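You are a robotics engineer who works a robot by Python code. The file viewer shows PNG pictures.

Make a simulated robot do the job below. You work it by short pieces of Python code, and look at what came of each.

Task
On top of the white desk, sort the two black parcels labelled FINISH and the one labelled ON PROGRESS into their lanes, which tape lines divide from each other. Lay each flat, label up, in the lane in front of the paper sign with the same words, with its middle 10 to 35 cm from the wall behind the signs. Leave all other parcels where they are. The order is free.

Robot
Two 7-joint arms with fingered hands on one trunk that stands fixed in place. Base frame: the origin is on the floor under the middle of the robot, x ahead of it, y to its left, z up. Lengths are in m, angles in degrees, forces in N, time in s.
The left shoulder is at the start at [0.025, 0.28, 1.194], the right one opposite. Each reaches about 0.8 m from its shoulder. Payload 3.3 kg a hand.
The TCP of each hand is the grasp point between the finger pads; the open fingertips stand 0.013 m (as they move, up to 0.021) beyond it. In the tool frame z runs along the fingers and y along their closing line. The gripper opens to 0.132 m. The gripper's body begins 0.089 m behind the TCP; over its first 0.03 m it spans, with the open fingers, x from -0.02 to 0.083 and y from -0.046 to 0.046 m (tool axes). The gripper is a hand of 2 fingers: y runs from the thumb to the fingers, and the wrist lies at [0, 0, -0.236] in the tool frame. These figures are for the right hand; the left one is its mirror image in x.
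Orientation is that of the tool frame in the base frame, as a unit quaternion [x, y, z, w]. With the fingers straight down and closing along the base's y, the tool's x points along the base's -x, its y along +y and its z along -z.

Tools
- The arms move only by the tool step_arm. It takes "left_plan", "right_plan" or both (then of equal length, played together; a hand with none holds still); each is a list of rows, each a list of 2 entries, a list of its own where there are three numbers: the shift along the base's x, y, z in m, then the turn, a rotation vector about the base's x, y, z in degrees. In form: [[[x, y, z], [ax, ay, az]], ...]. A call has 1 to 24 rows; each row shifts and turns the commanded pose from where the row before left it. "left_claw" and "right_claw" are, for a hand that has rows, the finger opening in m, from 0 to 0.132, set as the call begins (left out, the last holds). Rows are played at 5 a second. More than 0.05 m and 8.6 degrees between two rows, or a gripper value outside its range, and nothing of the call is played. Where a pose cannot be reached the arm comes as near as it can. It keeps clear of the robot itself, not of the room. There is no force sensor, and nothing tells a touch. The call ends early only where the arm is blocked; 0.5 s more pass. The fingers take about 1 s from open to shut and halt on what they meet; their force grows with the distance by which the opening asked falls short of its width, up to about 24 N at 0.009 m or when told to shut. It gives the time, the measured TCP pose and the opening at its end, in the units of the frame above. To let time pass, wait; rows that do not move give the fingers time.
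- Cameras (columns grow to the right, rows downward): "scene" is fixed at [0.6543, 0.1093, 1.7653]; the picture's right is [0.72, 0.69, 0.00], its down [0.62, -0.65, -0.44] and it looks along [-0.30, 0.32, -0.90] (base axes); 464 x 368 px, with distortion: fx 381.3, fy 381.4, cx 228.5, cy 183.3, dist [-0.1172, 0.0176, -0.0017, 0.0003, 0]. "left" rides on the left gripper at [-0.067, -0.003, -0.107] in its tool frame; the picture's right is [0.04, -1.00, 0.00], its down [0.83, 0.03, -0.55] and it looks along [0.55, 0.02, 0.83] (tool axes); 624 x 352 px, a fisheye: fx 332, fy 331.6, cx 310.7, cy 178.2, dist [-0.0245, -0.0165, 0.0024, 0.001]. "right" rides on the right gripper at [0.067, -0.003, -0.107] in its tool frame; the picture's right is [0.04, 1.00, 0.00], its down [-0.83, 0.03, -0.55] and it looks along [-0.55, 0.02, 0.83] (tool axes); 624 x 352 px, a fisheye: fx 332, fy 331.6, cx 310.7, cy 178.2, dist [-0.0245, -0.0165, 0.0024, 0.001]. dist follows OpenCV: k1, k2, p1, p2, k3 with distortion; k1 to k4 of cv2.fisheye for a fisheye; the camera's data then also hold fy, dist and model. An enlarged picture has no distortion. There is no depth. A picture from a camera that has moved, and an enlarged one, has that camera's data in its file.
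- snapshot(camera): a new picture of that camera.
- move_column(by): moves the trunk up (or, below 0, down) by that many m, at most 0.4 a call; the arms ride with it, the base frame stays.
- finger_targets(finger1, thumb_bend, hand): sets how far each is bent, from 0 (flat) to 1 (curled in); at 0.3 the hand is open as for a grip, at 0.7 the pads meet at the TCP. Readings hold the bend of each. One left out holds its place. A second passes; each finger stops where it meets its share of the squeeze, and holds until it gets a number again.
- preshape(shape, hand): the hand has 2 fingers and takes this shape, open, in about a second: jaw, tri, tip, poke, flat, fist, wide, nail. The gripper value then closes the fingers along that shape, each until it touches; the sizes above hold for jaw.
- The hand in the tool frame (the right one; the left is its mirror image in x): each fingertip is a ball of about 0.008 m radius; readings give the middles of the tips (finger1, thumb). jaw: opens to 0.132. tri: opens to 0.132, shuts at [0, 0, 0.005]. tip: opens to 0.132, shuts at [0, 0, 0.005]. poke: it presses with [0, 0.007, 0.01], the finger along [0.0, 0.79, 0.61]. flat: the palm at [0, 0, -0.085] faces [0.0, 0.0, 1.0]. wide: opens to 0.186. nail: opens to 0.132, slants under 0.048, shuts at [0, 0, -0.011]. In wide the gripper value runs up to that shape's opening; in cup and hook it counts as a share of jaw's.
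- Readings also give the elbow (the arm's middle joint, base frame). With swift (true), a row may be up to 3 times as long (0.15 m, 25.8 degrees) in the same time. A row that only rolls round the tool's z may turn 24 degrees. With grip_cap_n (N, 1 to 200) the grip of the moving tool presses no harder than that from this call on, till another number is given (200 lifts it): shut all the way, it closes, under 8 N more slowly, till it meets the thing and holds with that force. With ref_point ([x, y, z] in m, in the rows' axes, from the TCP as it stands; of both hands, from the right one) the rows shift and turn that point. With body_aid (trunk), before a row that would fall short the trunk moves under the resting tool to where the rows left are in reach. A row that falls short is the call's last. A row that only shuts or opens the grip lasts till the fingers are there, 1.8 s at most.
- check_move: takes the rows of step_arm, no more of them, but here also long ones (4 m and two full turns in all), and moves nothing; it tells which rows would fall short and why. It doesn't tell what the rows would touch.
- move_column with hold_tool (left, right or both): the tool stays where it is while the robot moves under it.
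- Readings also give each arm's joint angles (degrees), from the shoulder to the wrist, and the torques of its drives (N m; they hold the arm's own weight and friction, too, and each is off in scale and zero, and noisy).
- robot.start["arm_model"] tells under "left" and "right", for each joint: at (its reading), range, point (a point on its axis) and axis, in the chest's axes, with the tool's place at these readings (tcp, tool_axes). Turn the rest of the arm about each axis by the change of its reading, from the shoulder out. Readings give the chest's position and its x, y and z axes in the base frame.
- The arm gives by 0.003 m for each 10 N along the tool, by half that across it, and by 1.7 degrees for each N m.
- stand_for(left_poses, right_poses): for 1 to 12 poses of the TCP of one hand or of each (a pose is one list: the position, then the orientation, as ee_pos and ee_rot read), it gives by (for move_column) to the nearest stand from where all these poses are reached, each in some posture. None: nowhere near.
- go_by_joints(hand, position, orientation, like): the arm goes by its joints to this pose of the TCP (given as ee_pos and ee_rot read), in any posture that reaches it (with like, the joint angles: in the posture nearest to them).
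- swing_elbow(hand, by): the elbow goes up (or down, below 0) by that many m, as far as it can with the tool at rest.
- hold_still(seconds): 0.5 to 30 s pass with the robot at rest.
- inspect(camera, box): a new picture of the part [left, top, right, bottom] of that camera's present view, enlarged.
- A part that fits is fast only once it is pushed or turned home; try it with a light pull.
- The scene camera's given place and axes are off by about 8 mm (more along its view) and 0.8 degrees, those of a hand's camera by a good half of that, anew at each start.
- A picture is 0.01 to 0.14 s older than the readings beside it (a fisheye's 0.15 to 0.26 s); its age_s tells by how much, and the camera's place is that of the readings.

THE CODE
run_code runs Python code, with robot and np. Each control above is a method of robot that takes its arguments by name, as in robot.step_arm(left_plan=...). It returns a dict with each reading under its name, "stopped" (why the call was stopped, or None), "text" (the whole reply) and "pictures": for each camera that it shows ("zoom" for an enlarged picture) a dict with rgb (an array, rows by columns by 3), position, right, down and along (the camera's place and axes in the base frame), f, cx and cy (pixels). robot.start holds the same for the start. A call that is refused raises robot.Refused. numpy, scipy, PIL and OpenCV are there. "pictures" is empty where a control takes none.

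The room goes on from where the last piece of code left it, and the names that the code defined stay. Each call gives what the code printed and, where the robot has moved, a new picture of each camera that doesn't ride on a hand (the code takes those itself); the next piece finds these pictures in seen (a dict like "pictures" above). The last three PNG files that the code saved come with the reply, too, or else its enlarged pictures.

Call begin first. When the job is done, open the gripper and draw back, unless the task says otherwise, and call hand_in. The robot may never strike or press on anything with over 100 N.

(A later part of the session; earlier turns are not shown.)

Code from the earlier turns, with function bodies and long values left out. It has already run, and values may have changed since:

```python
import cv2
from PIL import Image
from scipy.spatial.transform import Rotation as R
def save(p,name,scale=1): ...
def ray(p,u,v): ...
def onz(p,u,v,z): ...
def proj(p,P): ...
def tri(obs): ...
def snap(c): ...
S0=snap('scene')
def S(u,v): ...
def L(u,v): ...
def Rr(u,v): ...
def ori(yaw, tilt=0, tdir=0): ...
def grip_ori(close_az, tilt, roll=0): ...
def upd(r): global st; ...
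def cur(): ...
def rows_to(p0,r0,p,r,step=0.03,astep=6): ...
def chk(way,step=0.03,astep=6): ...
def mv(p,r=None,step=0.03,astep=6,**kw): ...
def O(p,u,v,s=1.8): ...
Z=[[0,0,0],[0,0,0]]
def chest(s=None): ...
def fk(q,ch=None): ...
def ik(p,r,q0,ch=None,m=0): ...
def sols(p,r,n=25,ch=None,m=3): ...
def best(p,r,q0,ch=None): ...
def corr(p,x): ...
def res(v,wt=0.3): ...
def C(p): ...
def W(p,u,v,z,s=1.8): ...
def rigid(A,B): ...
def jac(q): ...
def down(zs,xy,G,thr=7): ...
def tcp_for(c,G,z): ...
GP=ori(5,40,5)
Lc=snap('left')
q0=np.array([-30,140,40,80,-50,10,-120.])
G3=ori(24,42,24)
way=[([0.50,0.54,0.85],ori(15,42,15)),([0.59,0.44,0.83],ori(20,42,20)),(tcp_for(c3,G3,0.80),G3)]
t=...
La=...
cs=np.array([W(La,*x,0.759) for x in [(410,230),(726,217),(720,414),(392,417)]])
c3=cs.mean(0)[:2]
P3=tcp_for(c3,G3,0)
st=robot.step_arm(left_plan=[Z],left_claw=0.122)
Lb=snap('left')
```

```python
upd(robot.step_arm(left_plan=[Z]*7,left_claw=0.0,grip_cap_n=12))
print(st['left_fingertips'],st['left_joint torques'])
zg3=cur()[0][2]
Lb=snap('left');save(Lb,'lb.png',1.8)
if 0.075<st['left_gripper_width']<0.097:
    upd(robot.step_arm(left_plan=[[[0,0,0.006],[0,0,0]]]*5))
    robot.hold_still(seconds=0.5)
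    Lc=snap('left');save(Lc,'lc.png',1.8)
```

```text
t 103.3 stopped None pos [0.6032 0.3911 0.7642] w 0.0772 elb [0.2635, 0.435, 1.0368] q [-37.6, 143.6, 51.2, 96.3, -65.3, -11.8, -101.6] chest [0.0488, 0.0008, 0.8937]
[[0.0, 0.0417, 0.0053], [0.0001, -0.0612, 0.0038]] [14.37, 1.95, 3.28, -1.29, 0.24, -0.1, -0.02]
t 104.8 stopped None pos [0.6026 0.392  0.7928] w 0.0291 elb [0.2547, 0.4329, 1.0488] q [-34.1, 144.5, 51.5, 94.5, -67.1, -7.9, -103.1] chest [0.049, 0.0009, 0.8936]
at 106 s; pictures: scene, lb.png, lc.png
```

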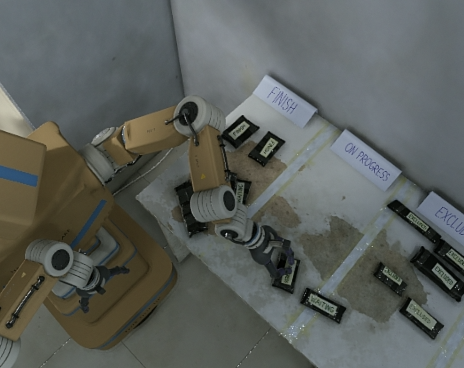

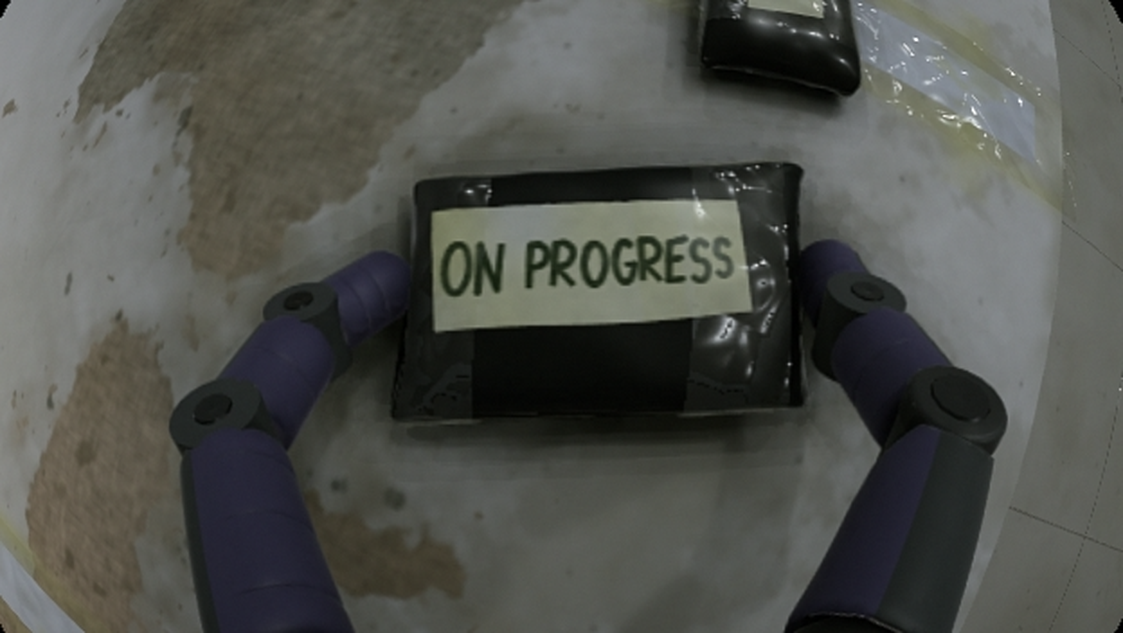

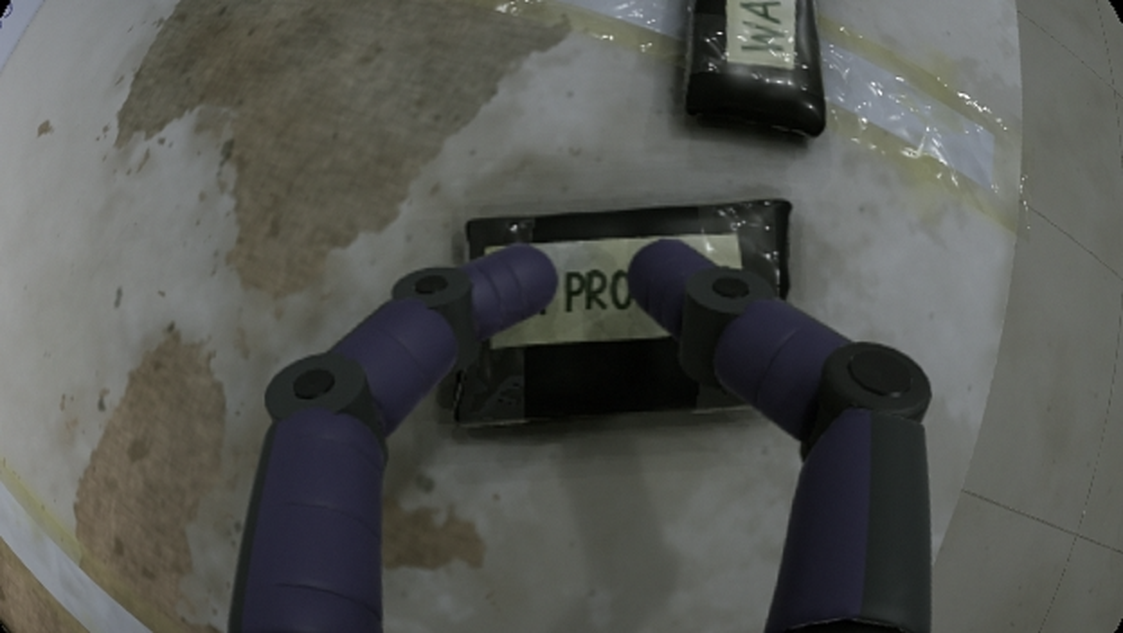

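```python
upd(robot.step_arm(left_plan=[[[0,0,0.004],[0,0,0]]]*3,left_claw=0.122))
pr=np.array(st['right_ee_pos']);rr=R.from_quat(st['right_ee_rot'])
rows=rows_to(pr,rr,[0.36,0.06,0.76],ori(40,35,40),0.03,6)
t=robot.check_move(right_plan=rows);print(t['text'])
if 'every row' in t['text']:
    upd(robot.step_arm(right_plan=rows));print(st['right_ee_pos'],st['right_elbow'])
    robot.hold_still(seconds=0.5)
    R1=snap('right');save(R1,'r1.png',1.8)
    u,v=proj(R1,[0.612,0.375,0.765])[0];print(u,v,R1['position'])
    z=robot.inspect(camera='right',box=[int(u-60),int(v-45),int(u+60),int(v+35)]);RZ=z['pictures']['zoom'];save(RZ,'z.png',1.5)
La=snap('left');save(La,'la.png',1.8)
```

```text
t 106.7 stopped None pos [0.6035 0.3922 0.8057] w 0.1154 elb [0.2519, 0.4266, 1.0567] q [-32.8, 145.0, 51.6, 93.4, -67.9, -6.2, -103.8] chest [0.049, 0.0009, 0.8937]
every row is in reach
right fingertips at the last pose, as now bent (base frame): [[0.314, 0.118, 0.758], [0.409, 0.005, 0.757]]
t 109.7 stopped None pos [0.6027 0.3911 0.8054] w 0.1196 elb [0.2519, 0.4266, 1.0567] q [-32.8, 145.0, 51.6, 93.2, -67.8, -6.1, -104.0] chest [0.0489, 0.0007, 0.894]
[0.3596, 0.0583, 0.7617] [0.285, -0.2337, 1.079]
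352.44789975802314 272.6729245528034 [ 0.2729 -0.0183  0.8108]
at 110 s; pictures: scene, r1.png, z.png, la.png
```

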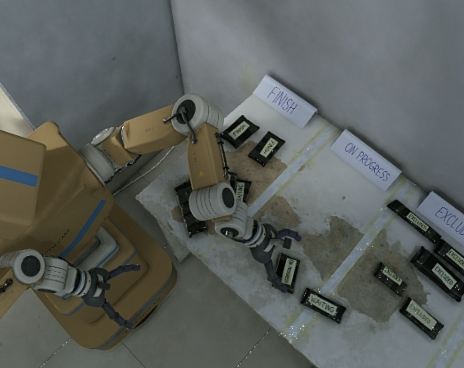

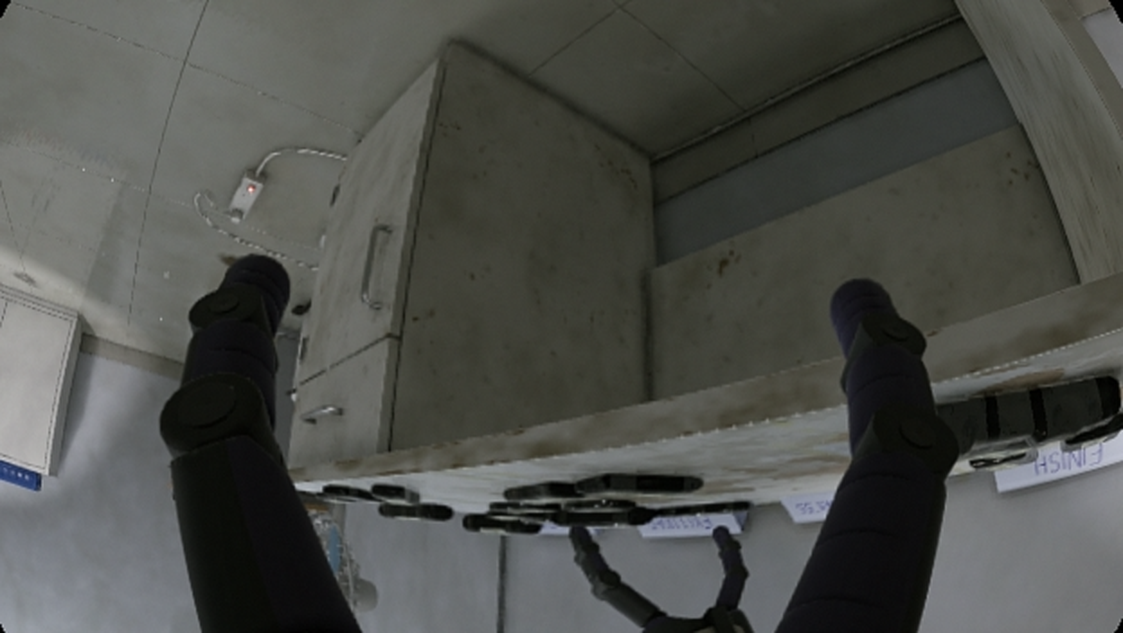

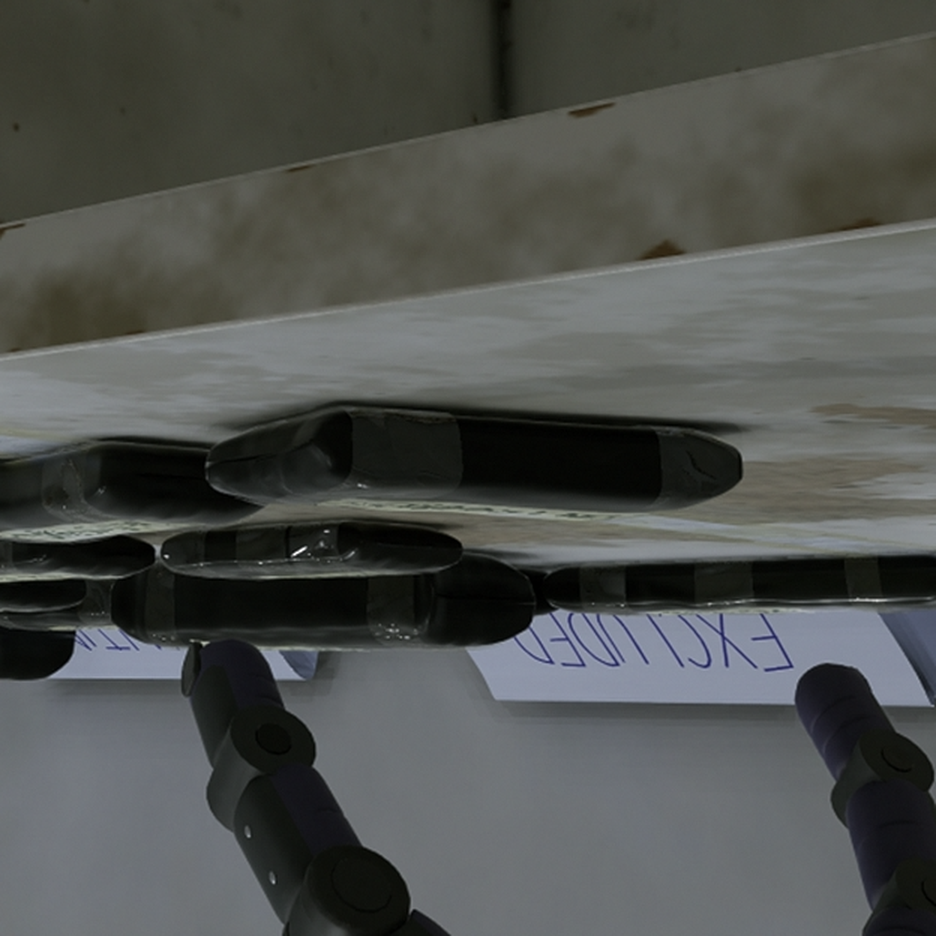

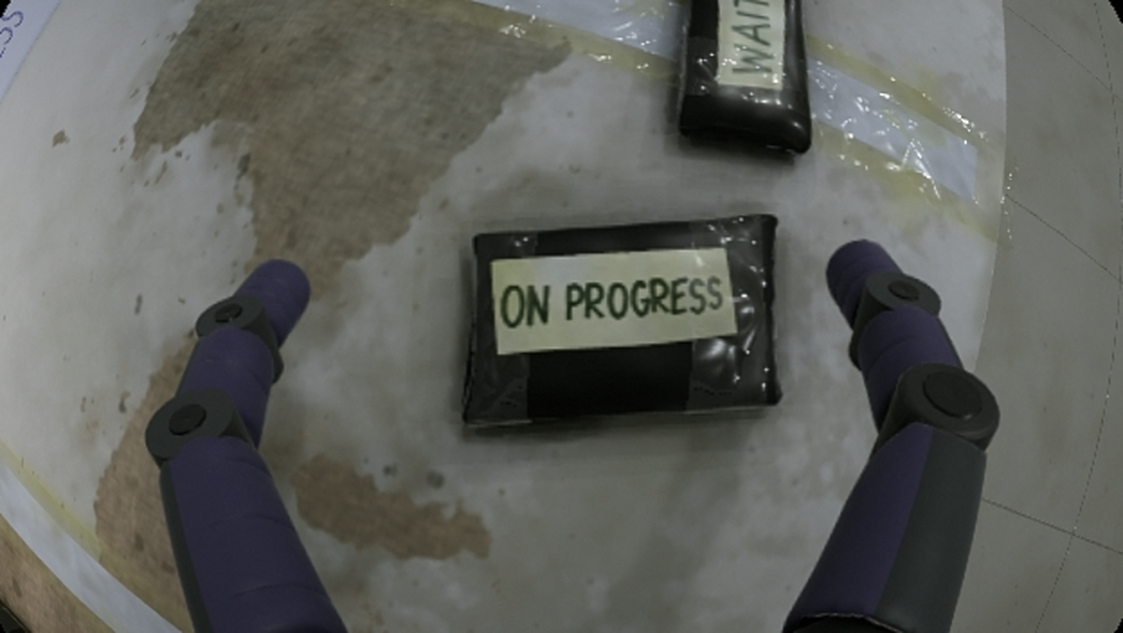

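```python
cs=np.array([W(La,*x,0.759) for x in [(473,235),(777,214),(781,402),(463,424)]]);print(cs,cs.mean(0))
a=(cs[0]+cs[3]-cs[1]-cs[2]);yaw3=np.degrees(np.arctan2(a[1],a[0]))-90;print(yaw3)
c3=cs.mean(0)[:2]
G3=ori(yaw3,42,yaw3)
P3=tcp_for(c3,G3,0)
mv([P3[0],P3[1],0.79],G3,step=0.01,left_claw=0.112)
ok=down([0.777,0.768,0.763],P3,G3,thr=4)
def side(name='z.png'):
    z=robot.inspect(camera='right',box=[312,250,402,300])['pictures']['zoom']
    z=dict(z);im=z['rgb'][::-1,::-1];h=im.shape[0]
    im=np.clip(255*(im/255.)**0.6,0,255).astype(np.uint8)
    Image.fromarray(im).resize((im.shape[1]*2,h*2),Image.LANCZOS).crop((0,h//2-60,im.shape[1]*2,h*3//2+60)).save(name)
robot.hold_still(seconds=0.5)
side()
Lb=snap('left');save(Lb,'lb.png',1.8)
p,r=cur();print([p+r.apply(t) for t in st['left_fingertips']])
```

```text
[[0.6182 0.4283 0.759 ]
 [0.66   0.3443 0.759 ]
 [0.6056 0.3248 0.759 ]
 [0.5656 0.4087 0.759 ]] [0.6123 0.3765 0.759 ]
26.000954138196803
t 111.1 stopped None pos [0.6103 0.379  0.7902] w 0.1096 elb [0.2732, 0.4228, 1.0355] q [-39.9, 146.5, 59.7, 90.9, -73.7, -11.1, -101.2] chest [0.0491, 0.0007, 0.8936]
 err [0.001  0.0039 0.0002] 0.35
0.777 [0.6083, 0.3741, 0.7771] ang 0.61 dt [-0.27 -0.64  0.24  0.   -0.08  0.11 -0.06] fz 0.4 None
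0.768 [0.6091, 0.3742, 0.7663] ang 0.34 dt [ 0.46 -0.7   0.29  0.1  -0.05  0.01 -0.02] fz -0.7 None
0.763 [0.6109, 0.3738, 0.7639] ang 0.37 dt [ 0.28 -0.7   0.28  0.11 -0.07  0.01 -0.08] fz -0.4 None
[array([0.5861, 0.4327, 0.7599]), array([0.6413, 0.318 , 0.7603])]
at 114 s; pictures: scene, z.png, lb.png
```

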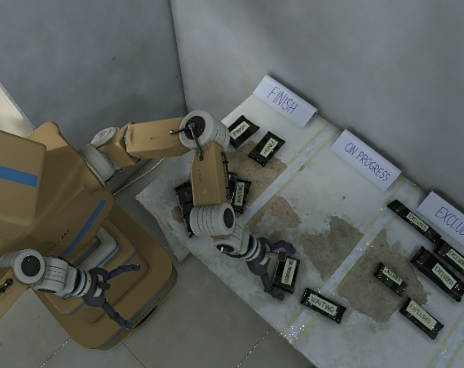

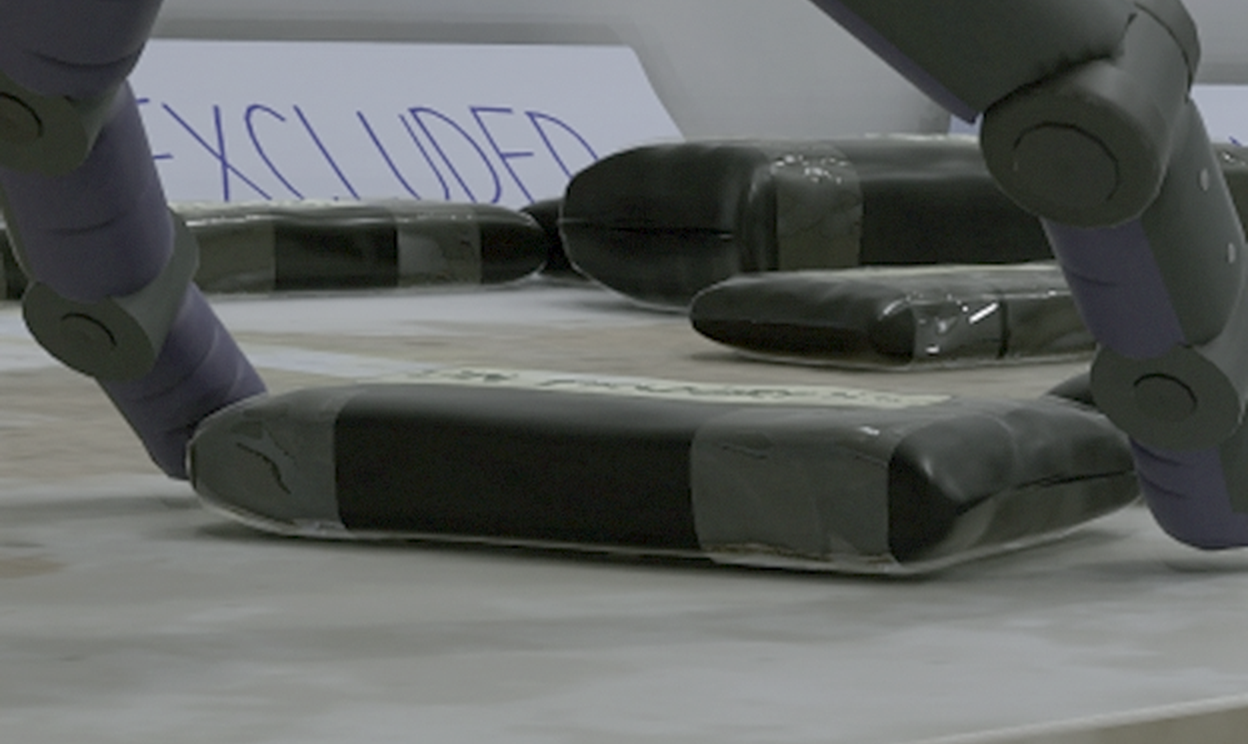

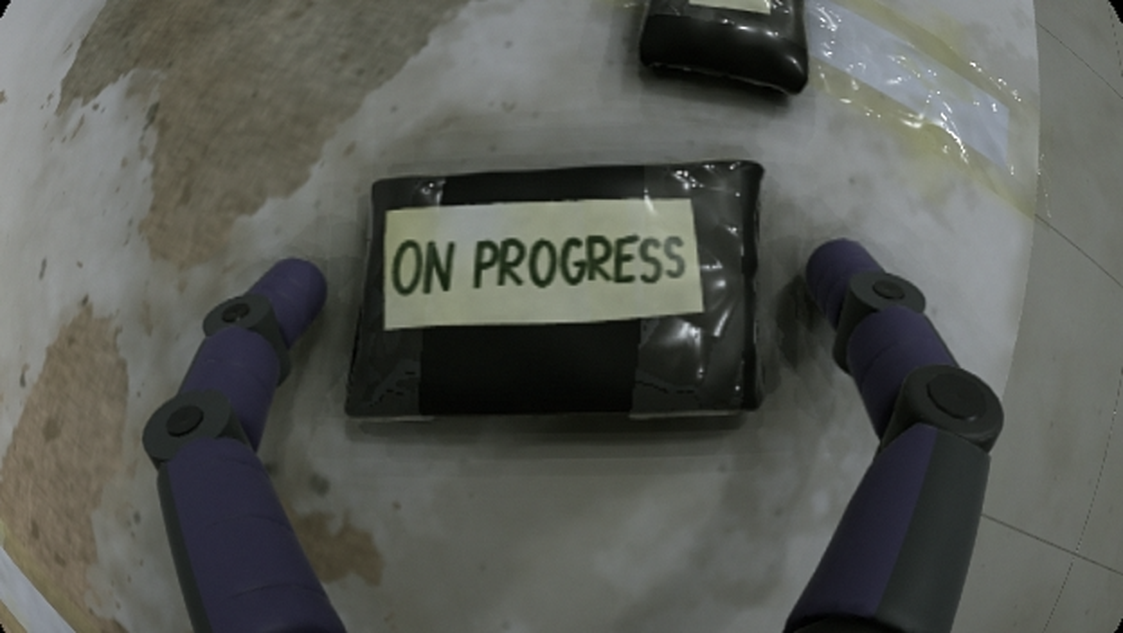

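```python
def side(name='z.png'):
    z=robot.inspect(camera='right',box=[303,250,403,300])['pictures']['zoom']
    im=z['rgb'][::-1,::-1];h=im.shape[0]
    im=np.clip(255*(im/255.)**0.6,0,255).astype(np.uint8)
    Image.fromarray(im).resize((im.shape[1]*2,h*2),Image.LANCZOS).crop((0,h//2+60,im.shape[1]*2,h*3//2)).save(name)
upd(robot.step_arm(left_plan=[[[-0.001,0,-0.0017],[0,0,0]]]));print(st['left_joint torques'])
robot.hold_still(seconds=0.5)
side('z0.png')
upd(robot.step_arm(left_plan=[Z]*10,left_claw=0.0,grip_cap_n=7))
print(st['left_fingertips'],st['left_joint torques'])
upd(robot.hold_still(seconds=1.0));print(st['left_fingertips'],st['left_joint torques'])
side('z1.png')
Lb=snap('left');save(Lb,'lb.png',1.8)
```

```text
t 114.1 stopped None pos [0.609  0.3747 0.7631] w 0.1098 elb [0.2834, 0.4209, 1.0256] q [-42.4, 146.0, 58.2, 93.3, -71.0, -13.8, -99.4] chest [0.049, 0.0006, 0.8936]
[15.55, 1.56, 3.66, -1.19, 0.34, -0.45, -0.03]
t 116.7 stopped None pos [0.6079 0.3743 0.763 ] w 0.0871 elb [0.2834, 0.4209, 1.0256] q [-42.3, 146.1, 58.2, 93.1, -71.2, -13.7, -99.4] chest [0.0496, 0.0015, 0.8942]
[[0.0005, 0.0512, 0.004], [0.0003, -0.0535, 0.0051]] [14.04, 2.3, 3.42, -1.05, 0.54, 0.13, 0.03]
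t 117.7 stopped None pos [0.6079 0.3743 0.763 ] w 0.0871 elb [0.2834, 0.4209, 1.0256] q [-42.3, 146.1, 58.2, 93.1, -71.2, -13.7, -99.4] chest [0.0496, 0.0015, 0.8942]
[[0.0005, 0.0512, 0.004], [0.0003, -0.0535, 0.0051]] [14.15, 2.04, 3.42, -0.99, 0.55, 0.14, 0.02]
at 118 s; pictures: scene, z0.png, z1.png, lb.png
```

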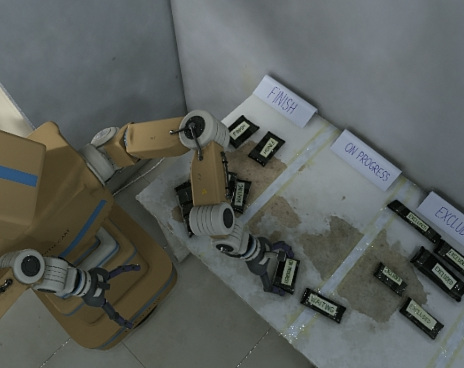

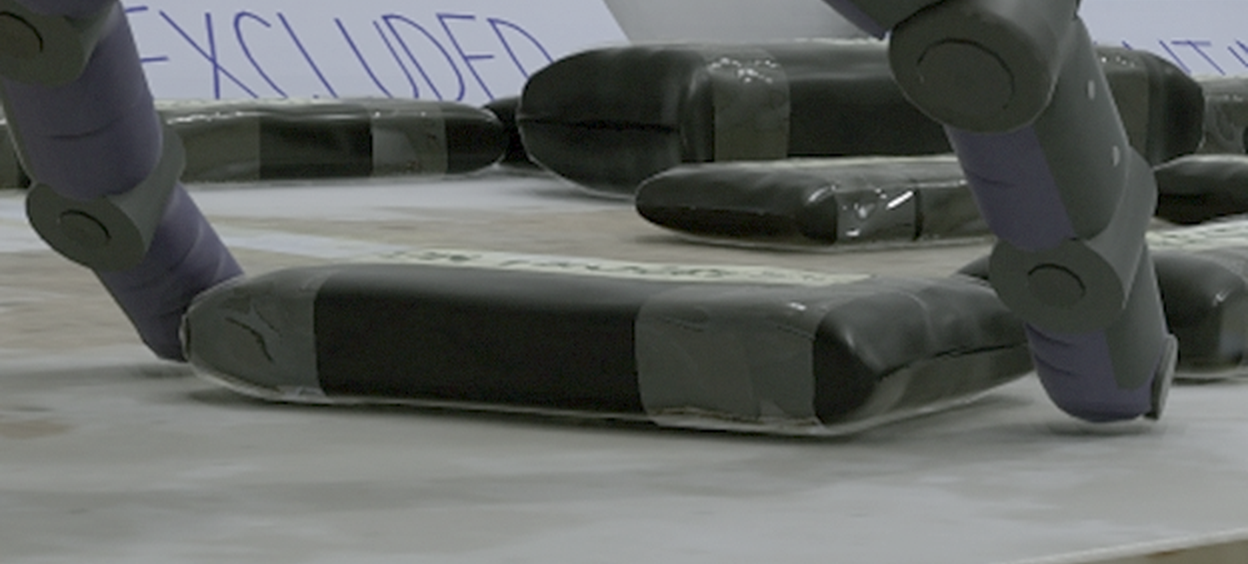

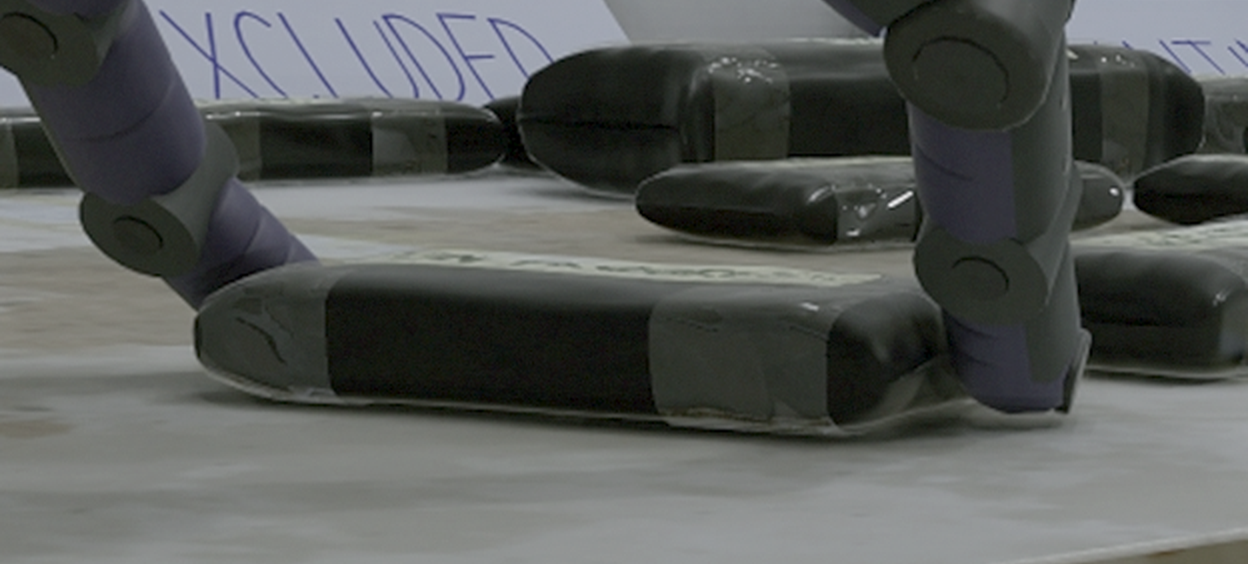

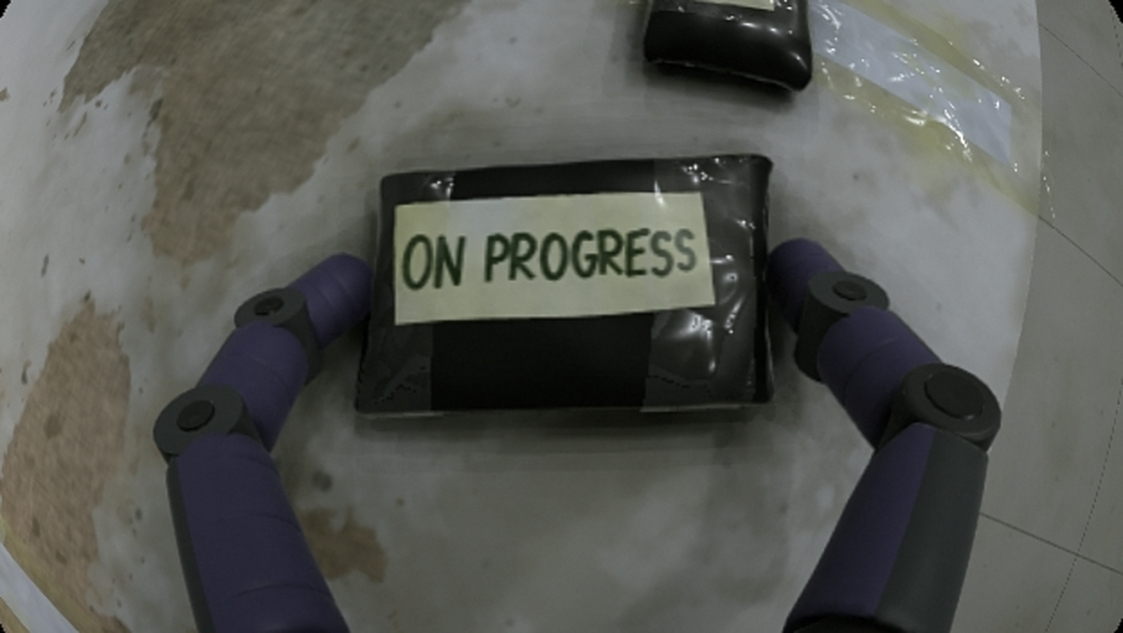

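```python
zg3=cur()[0][2]
upd(robot.step_arm(left_plan=[[[0,0,0.003],[0,0,0]]]*4))
upd(robot.hold_still(seconds=1.5));print(st['left_fingertips'])
side('z1.png')
Lb=snap('left');save(Lb,'lb.png',1.8)
```

```text
t 118.8 stopped None pos [0.609  0.3744 0.7746] w 0.0865 elb [0.2792, 0.4221, 1.0324] q [-40.8, 146.4, 58.3, 92.2, -71.8, -11.9, -100.3] chest [0.05, 0.0017, 0.8942]
t 120.3 stopped None pos [0.6088 0.3739 0.7746] w 0.0865 elb [0.2801, 0.421, 1.0319] q [-40.8, 146.4, 58.3, 92.3, -71.9, -11.9, -100.1] chest [0.0501, 0.0017, 0.8942]
[[0.0001, 0.0496, 0.0049], [0.0003, -0.0548, 0.0048]]
at 120 s; pictures: scene, z1.png, lb.png
```

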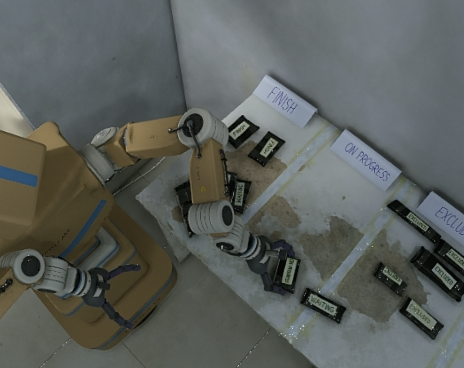

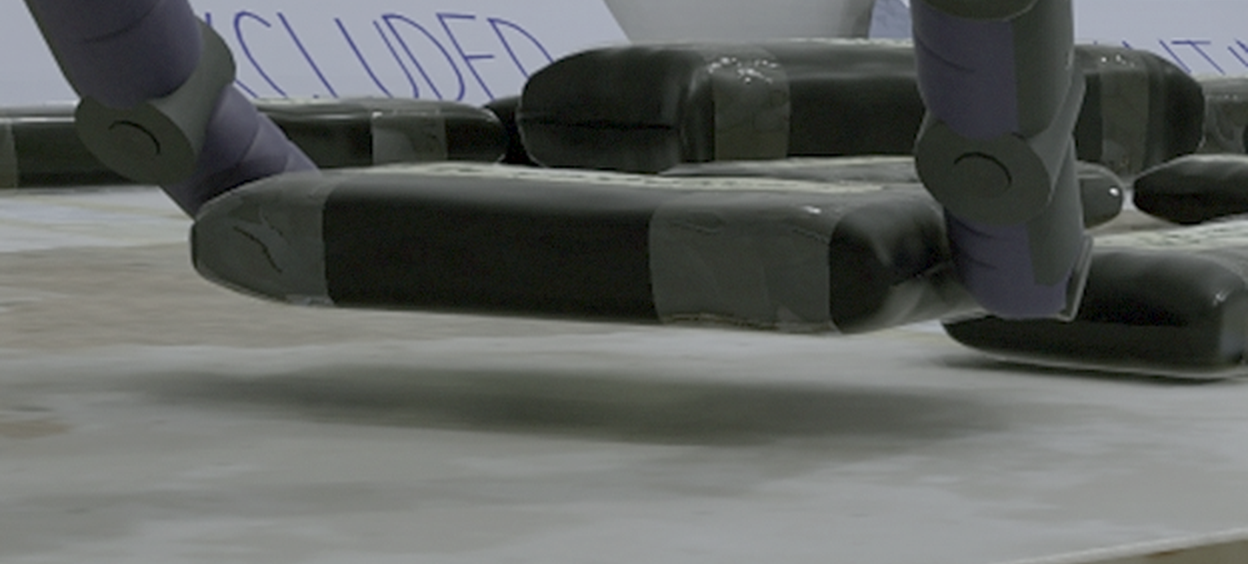

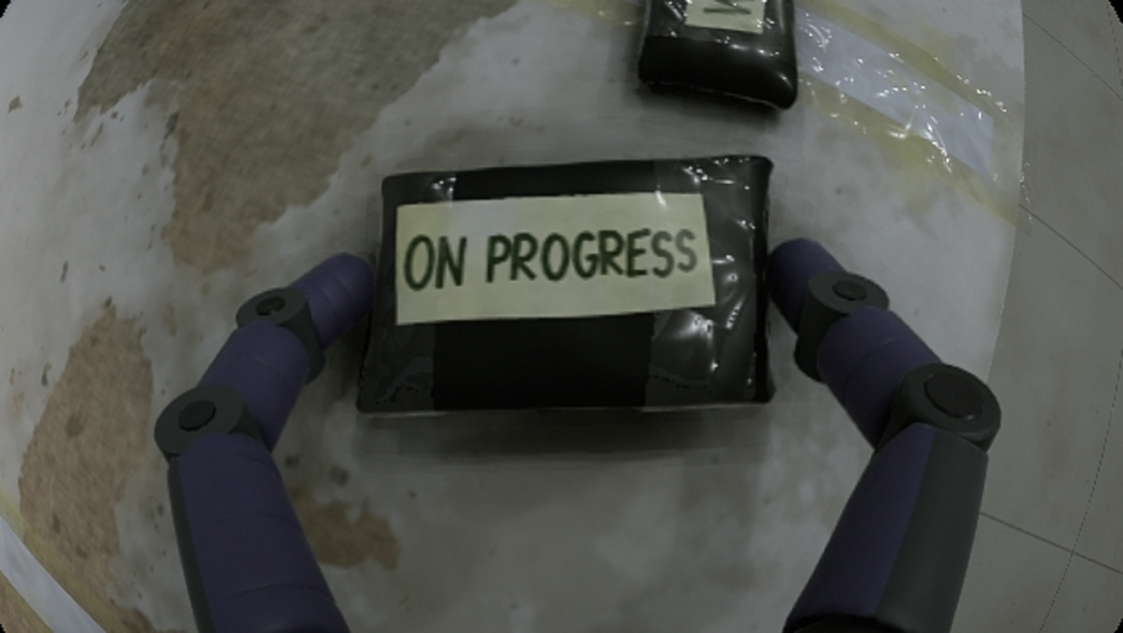

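```python
GP=ori(4,42,4)
way=[([0.59,0.48,0.779],ori(17,42,17)),([0.568,0.625,0.779],GP)]
t=chk(way+[([0.568,0.625,0.762],GP)])
if 'every row' in t['text']:
    for p,r in way:
        res_=mv(p,r,step=0.012)
        if res_['stopped'] or st['left_gripper_width']<0.08:break
upd(robot.hold_still(seconds=0.5))
Lc=snap('left');save(Lc,'lc.png',1.8)
```

```text
every row is in reach
left fingertips at the last pose, as now bent (base frame): [[0.568, 0.676, 0.758], [0.575, 0.572, 0.758]]
t 122.6 stopped None pos [0.5894 0.4796 0.78  ] w 0.0865 elb [0.2081, 0.5053, 1.006] q [-33.7, 125.3, 53.2, 93.6, -62.8, -9.4, -128.3] chest [0.0488, 0.0027, 0.8912]
 err [-0.0006 -0.0004  0.001 ] 0.27
t 125.7 stopped None pos [0.5685 0.6265 0.7777] w 0.0369 elb [0.1722, 0.5376, 0.9755] q [-30.3, 114.0, 44.6, 64.6, -53.3, 15.6, -173.7] chest [0.0484, 0.003, 0.8916]
 err [ 0.0005  0.0015 -0.0013] 0.34
t 126.3 stopped None pos [0.5686 0.6267 0.7776] w 0.0322 elb [0.1722, 0.5376, 0.9755] q [-30.3, 113.9, 44.6, 64.7, -53.3, 15.4, -173.6] chest [0.0485, 0.0031, 0.8916]
at 126 s; pictures: scene, lc.png
```

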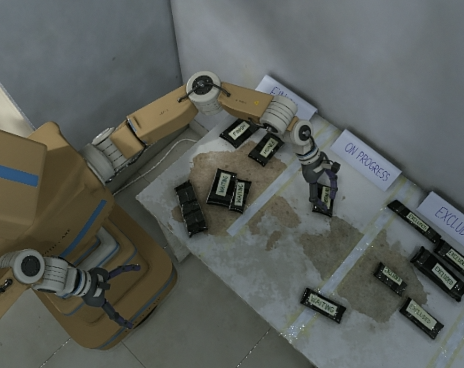

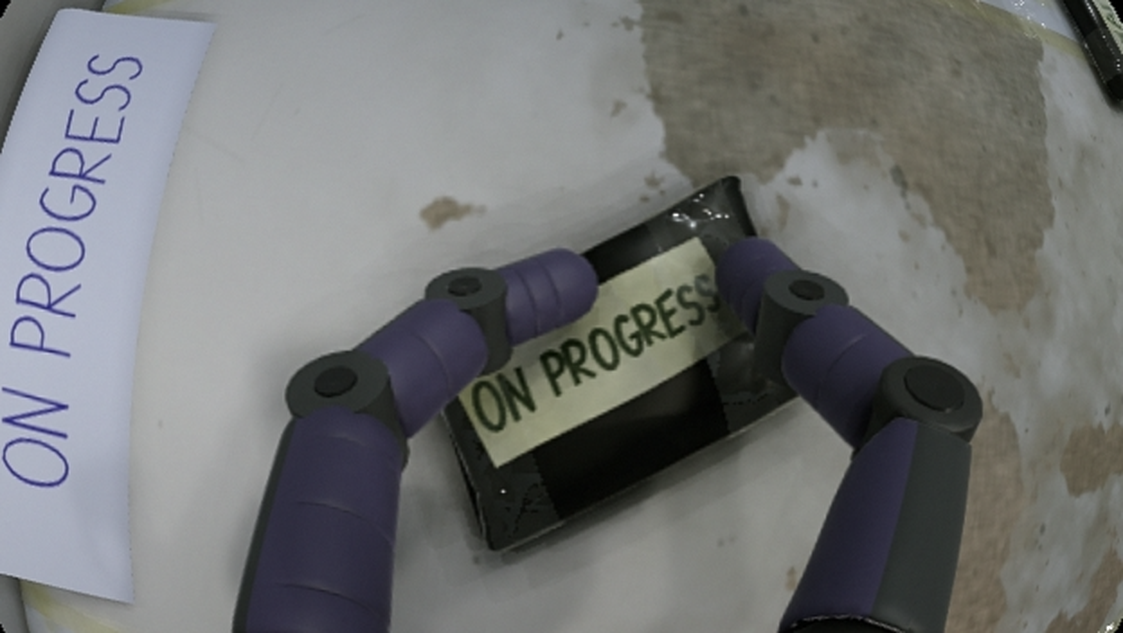

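```python
upd(robot.step_arm(left_plan=[[[0,0,0.008],[0,0,0.5]]]*4))
mv([0.53,0.60,0.88],ori(12,42,12),left_claw=0.132)
upd(robot.hold_still(seconds=1))
La=snap('left');save(La,'la.png',1.8)
S1=snap('scene');save(S1,'s1.png',2.5)
```

```text
t 129.8 stopped None pos [0.5693 0.6277 0.8094] w 0.0 elb [0.174, 0.5278, 0.9997] q [-23.6, 118.6, 36.3, 63.5, -52.8, 19.4, -168.9] chest [0.0476, 0.0024, 0.8936]
t 130.9 stopped None pos [0.5299 0.5996 0.8794] w 0.1263 elb [0.137, 0.5238, 1.0362] q [-5.4, 120.4, 31.5, 76.9, -64.5, 13.3, -156.8] chest [0.048, 0.002, 0.8953]
 err [-0.0001 -0.0004 -0.0006] 0.47
t 131.9 stopped None pos [0.5301 0.5997 0.8794] w 0.1318 elb [0.1374, 0.5247, 1.0376] q [-5.5, 120.5, 31.5, 76.7, -64.5, 13.5, -156.9] chest [0.048, 0.0021, 0.8953]
at 132 s; pictures: scene, la.png, s1.png
```

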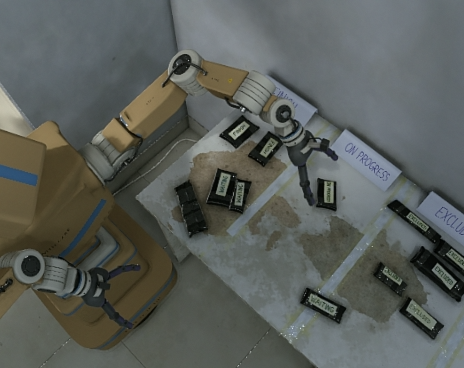

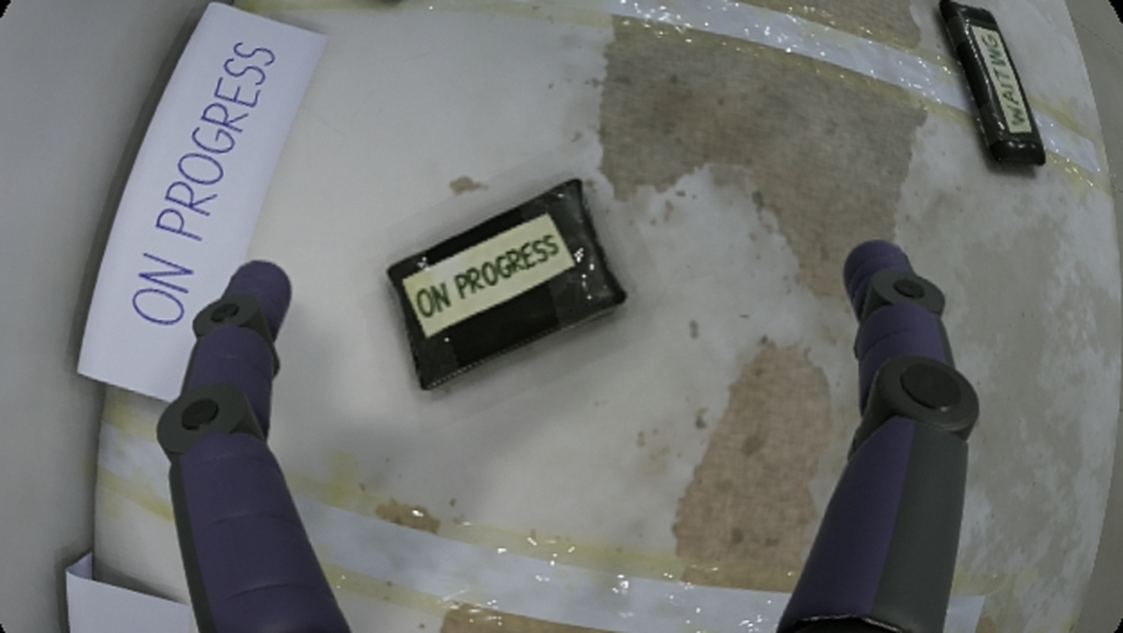

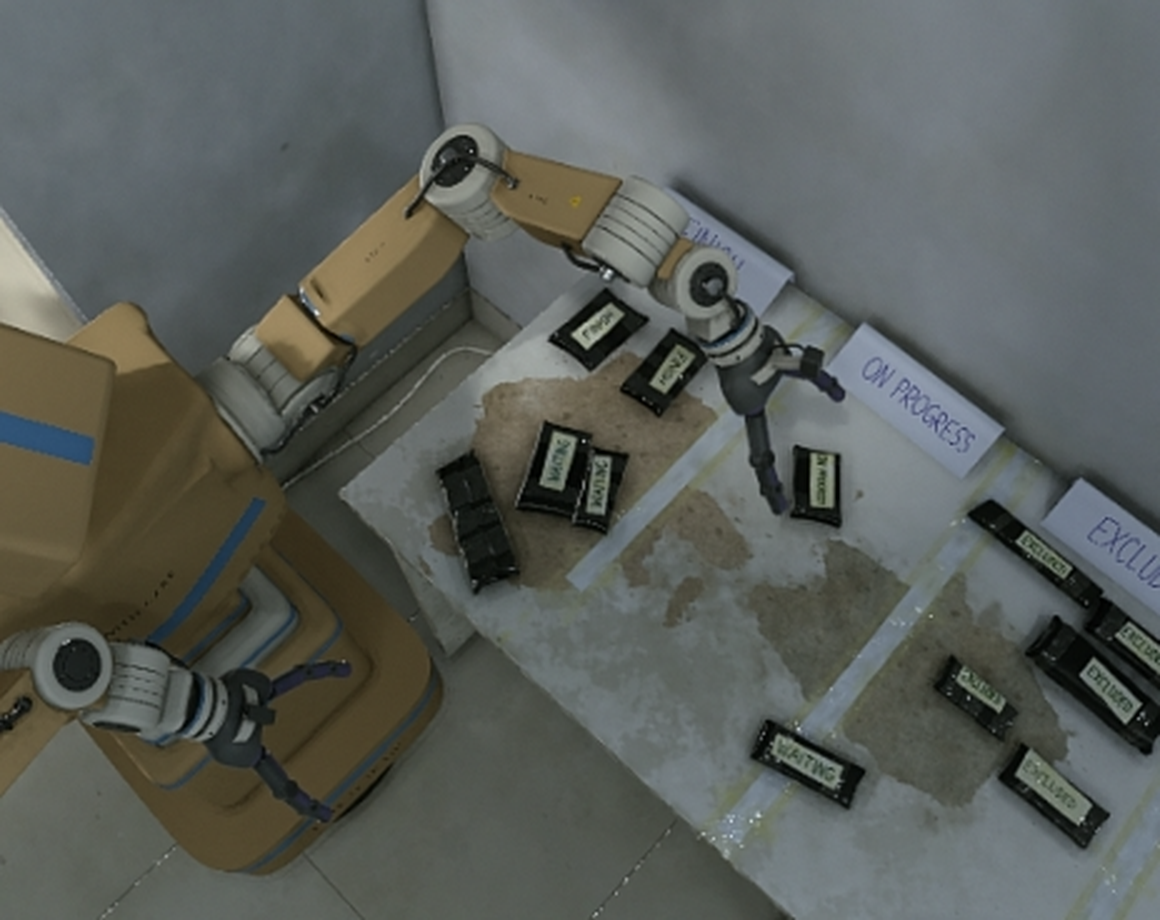

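```python
cs=np.array([W(La,*x,0.759) for x in [(387,270),(579,180),(626,297),(424,390)]]);print('OP',cs,cs.mean(0))
print('wall',W(La,97,470,0.75),W(La,105,395,0.75))
upd(robot.move_column(by=0.3))
way=[([0.36,0.42,1.08],ori(10,20,10))]
t=chk(way)
if 'every row' in t['text']: mv(*way[0])
upd(robot.hold_still(seconds=2))
La=snap('left');save(La,'la.png',1.8)
S2=snap('scene');save(S2,'s2.png',2.5)
d=np.abs(cv2.GaussianBlur(S2['rgb'].astype(np.float32),(0,0),0.8)-cv2.GaussianBlur(S0['rgb'].astype(np.float32),(0,0),0.8)).mean(2)
save({'rgb':np.clip(d*4,0,255)},'diff.png',2)
for n,uv in dict(F1=(598,329),F2=(664,372),OP=(817,486)).items():
    P=onz(*S(*uv),0.76);print(n,P,'from wall',0.85-P[1])
```

```text
OP [[0.551  0.6847 0.759 ]
 [0.6049 0.6096 0.759 ]
 [0.5569 0.5814 0.759 ]
 [0.5035 0.6568 0.759 ]] [0.5541 0.6331 0.759 ]
wall [0.4129 0.8496 0.75  ] [0.4571 0.85   0.75  ]
t 135.9 stopped None pos [0.5308 0.5997 1.1787] w 0.1318 elb [0.1268, 0.467, 1.3923] q [-17.9, 139.3, -0.6, 74.0, -28.4, 29.8, -135.2] chest [0.0094, 0.0031, 1.1918]
every row is in reach
left fingertips at the last pose, as now bent (base frame): [[0.348, 0.492, 1.077], [0.373, 0.345, 1.077]]
t 138.2 stopped None pos [0.3592 0.4186 1.082 ] w 0.1318 elb [0.0604, 0.483, 1.3998] q [-1.0, 134.5, 14.5, 126.2, -56.3, 21.8, -112.9] chest [0.0094, 0.0023, 1.1924]
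 err [-0.0008 -0.0014  0.002 ] 0.36
t 140.2 stopped None pos [0.3591 0.4188 1.0831] w 0.1318 elb [0.0653, 0.4817, 1.402] q [-1.5, 135.0, 14.7, 125.7, -56.3, 22.2, -113.1] chest [0.0095, 0.0024, 1.1924]
F1 [0.211  0.6163 0.76  ] from wall 0.23373735855508282
F2 [0.3127 0.6267 0.76  ] from wall 0.2233015134704892
OP [0.5439 0.6355 0.76  ] from wall 0.21453795041691115
at 140 s; pictures: scene, la.png, s2.png, diff.png
```

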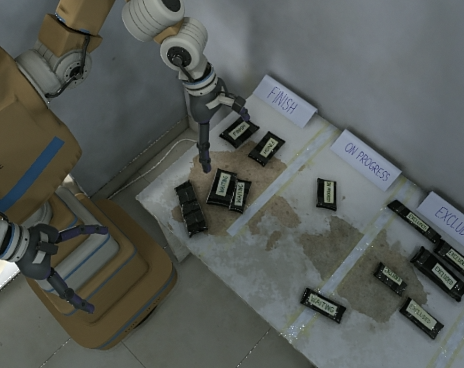

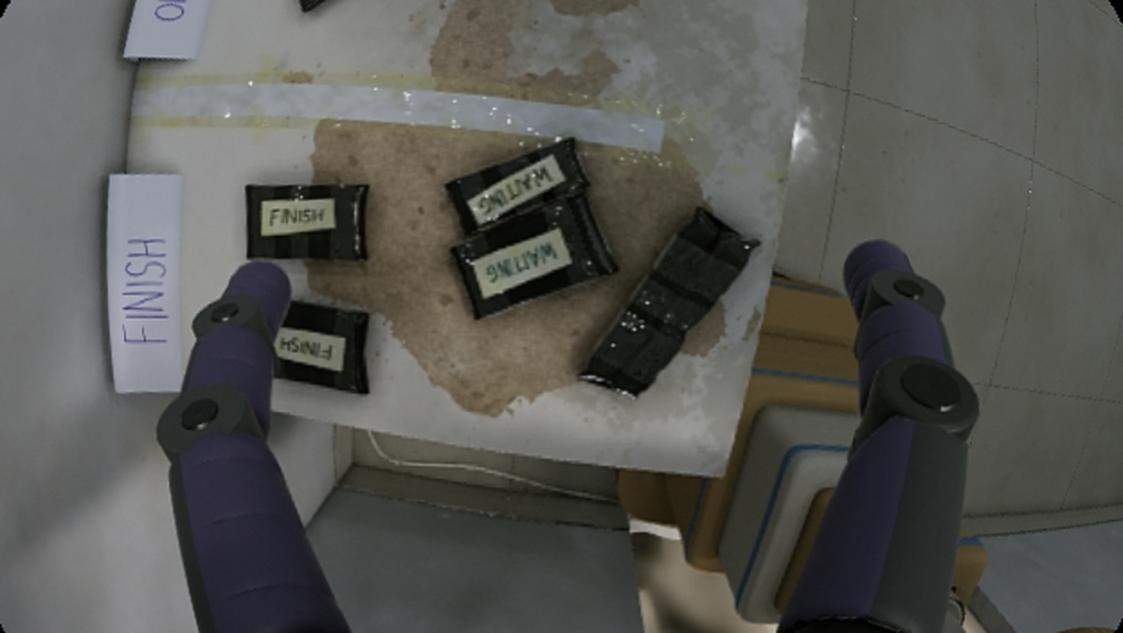

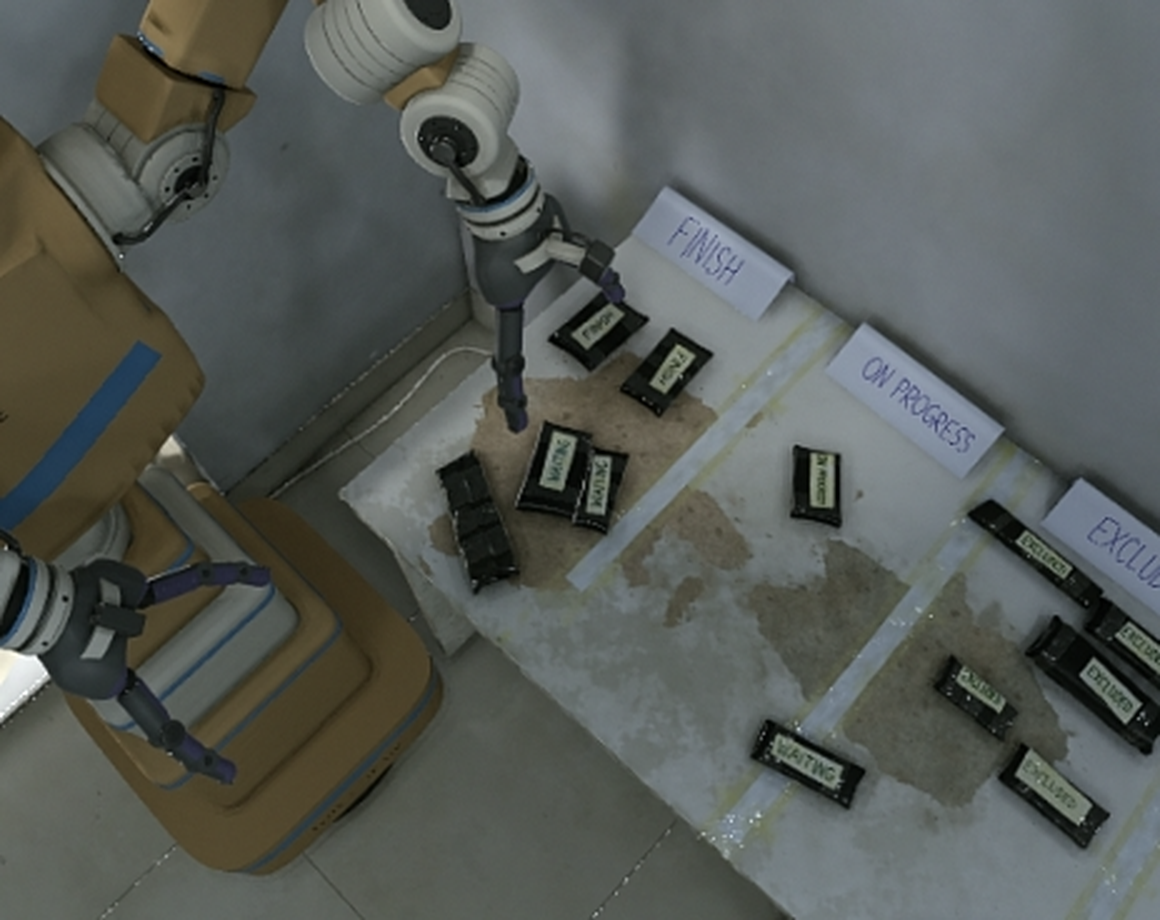

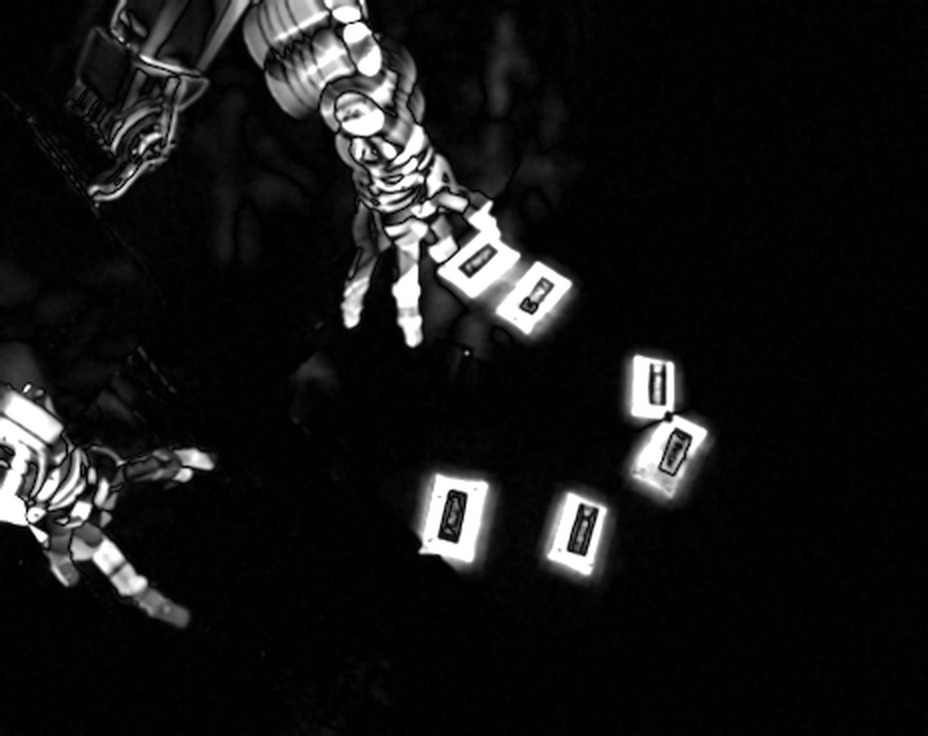

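Request:
hand_in()

```text
Handed in.
```

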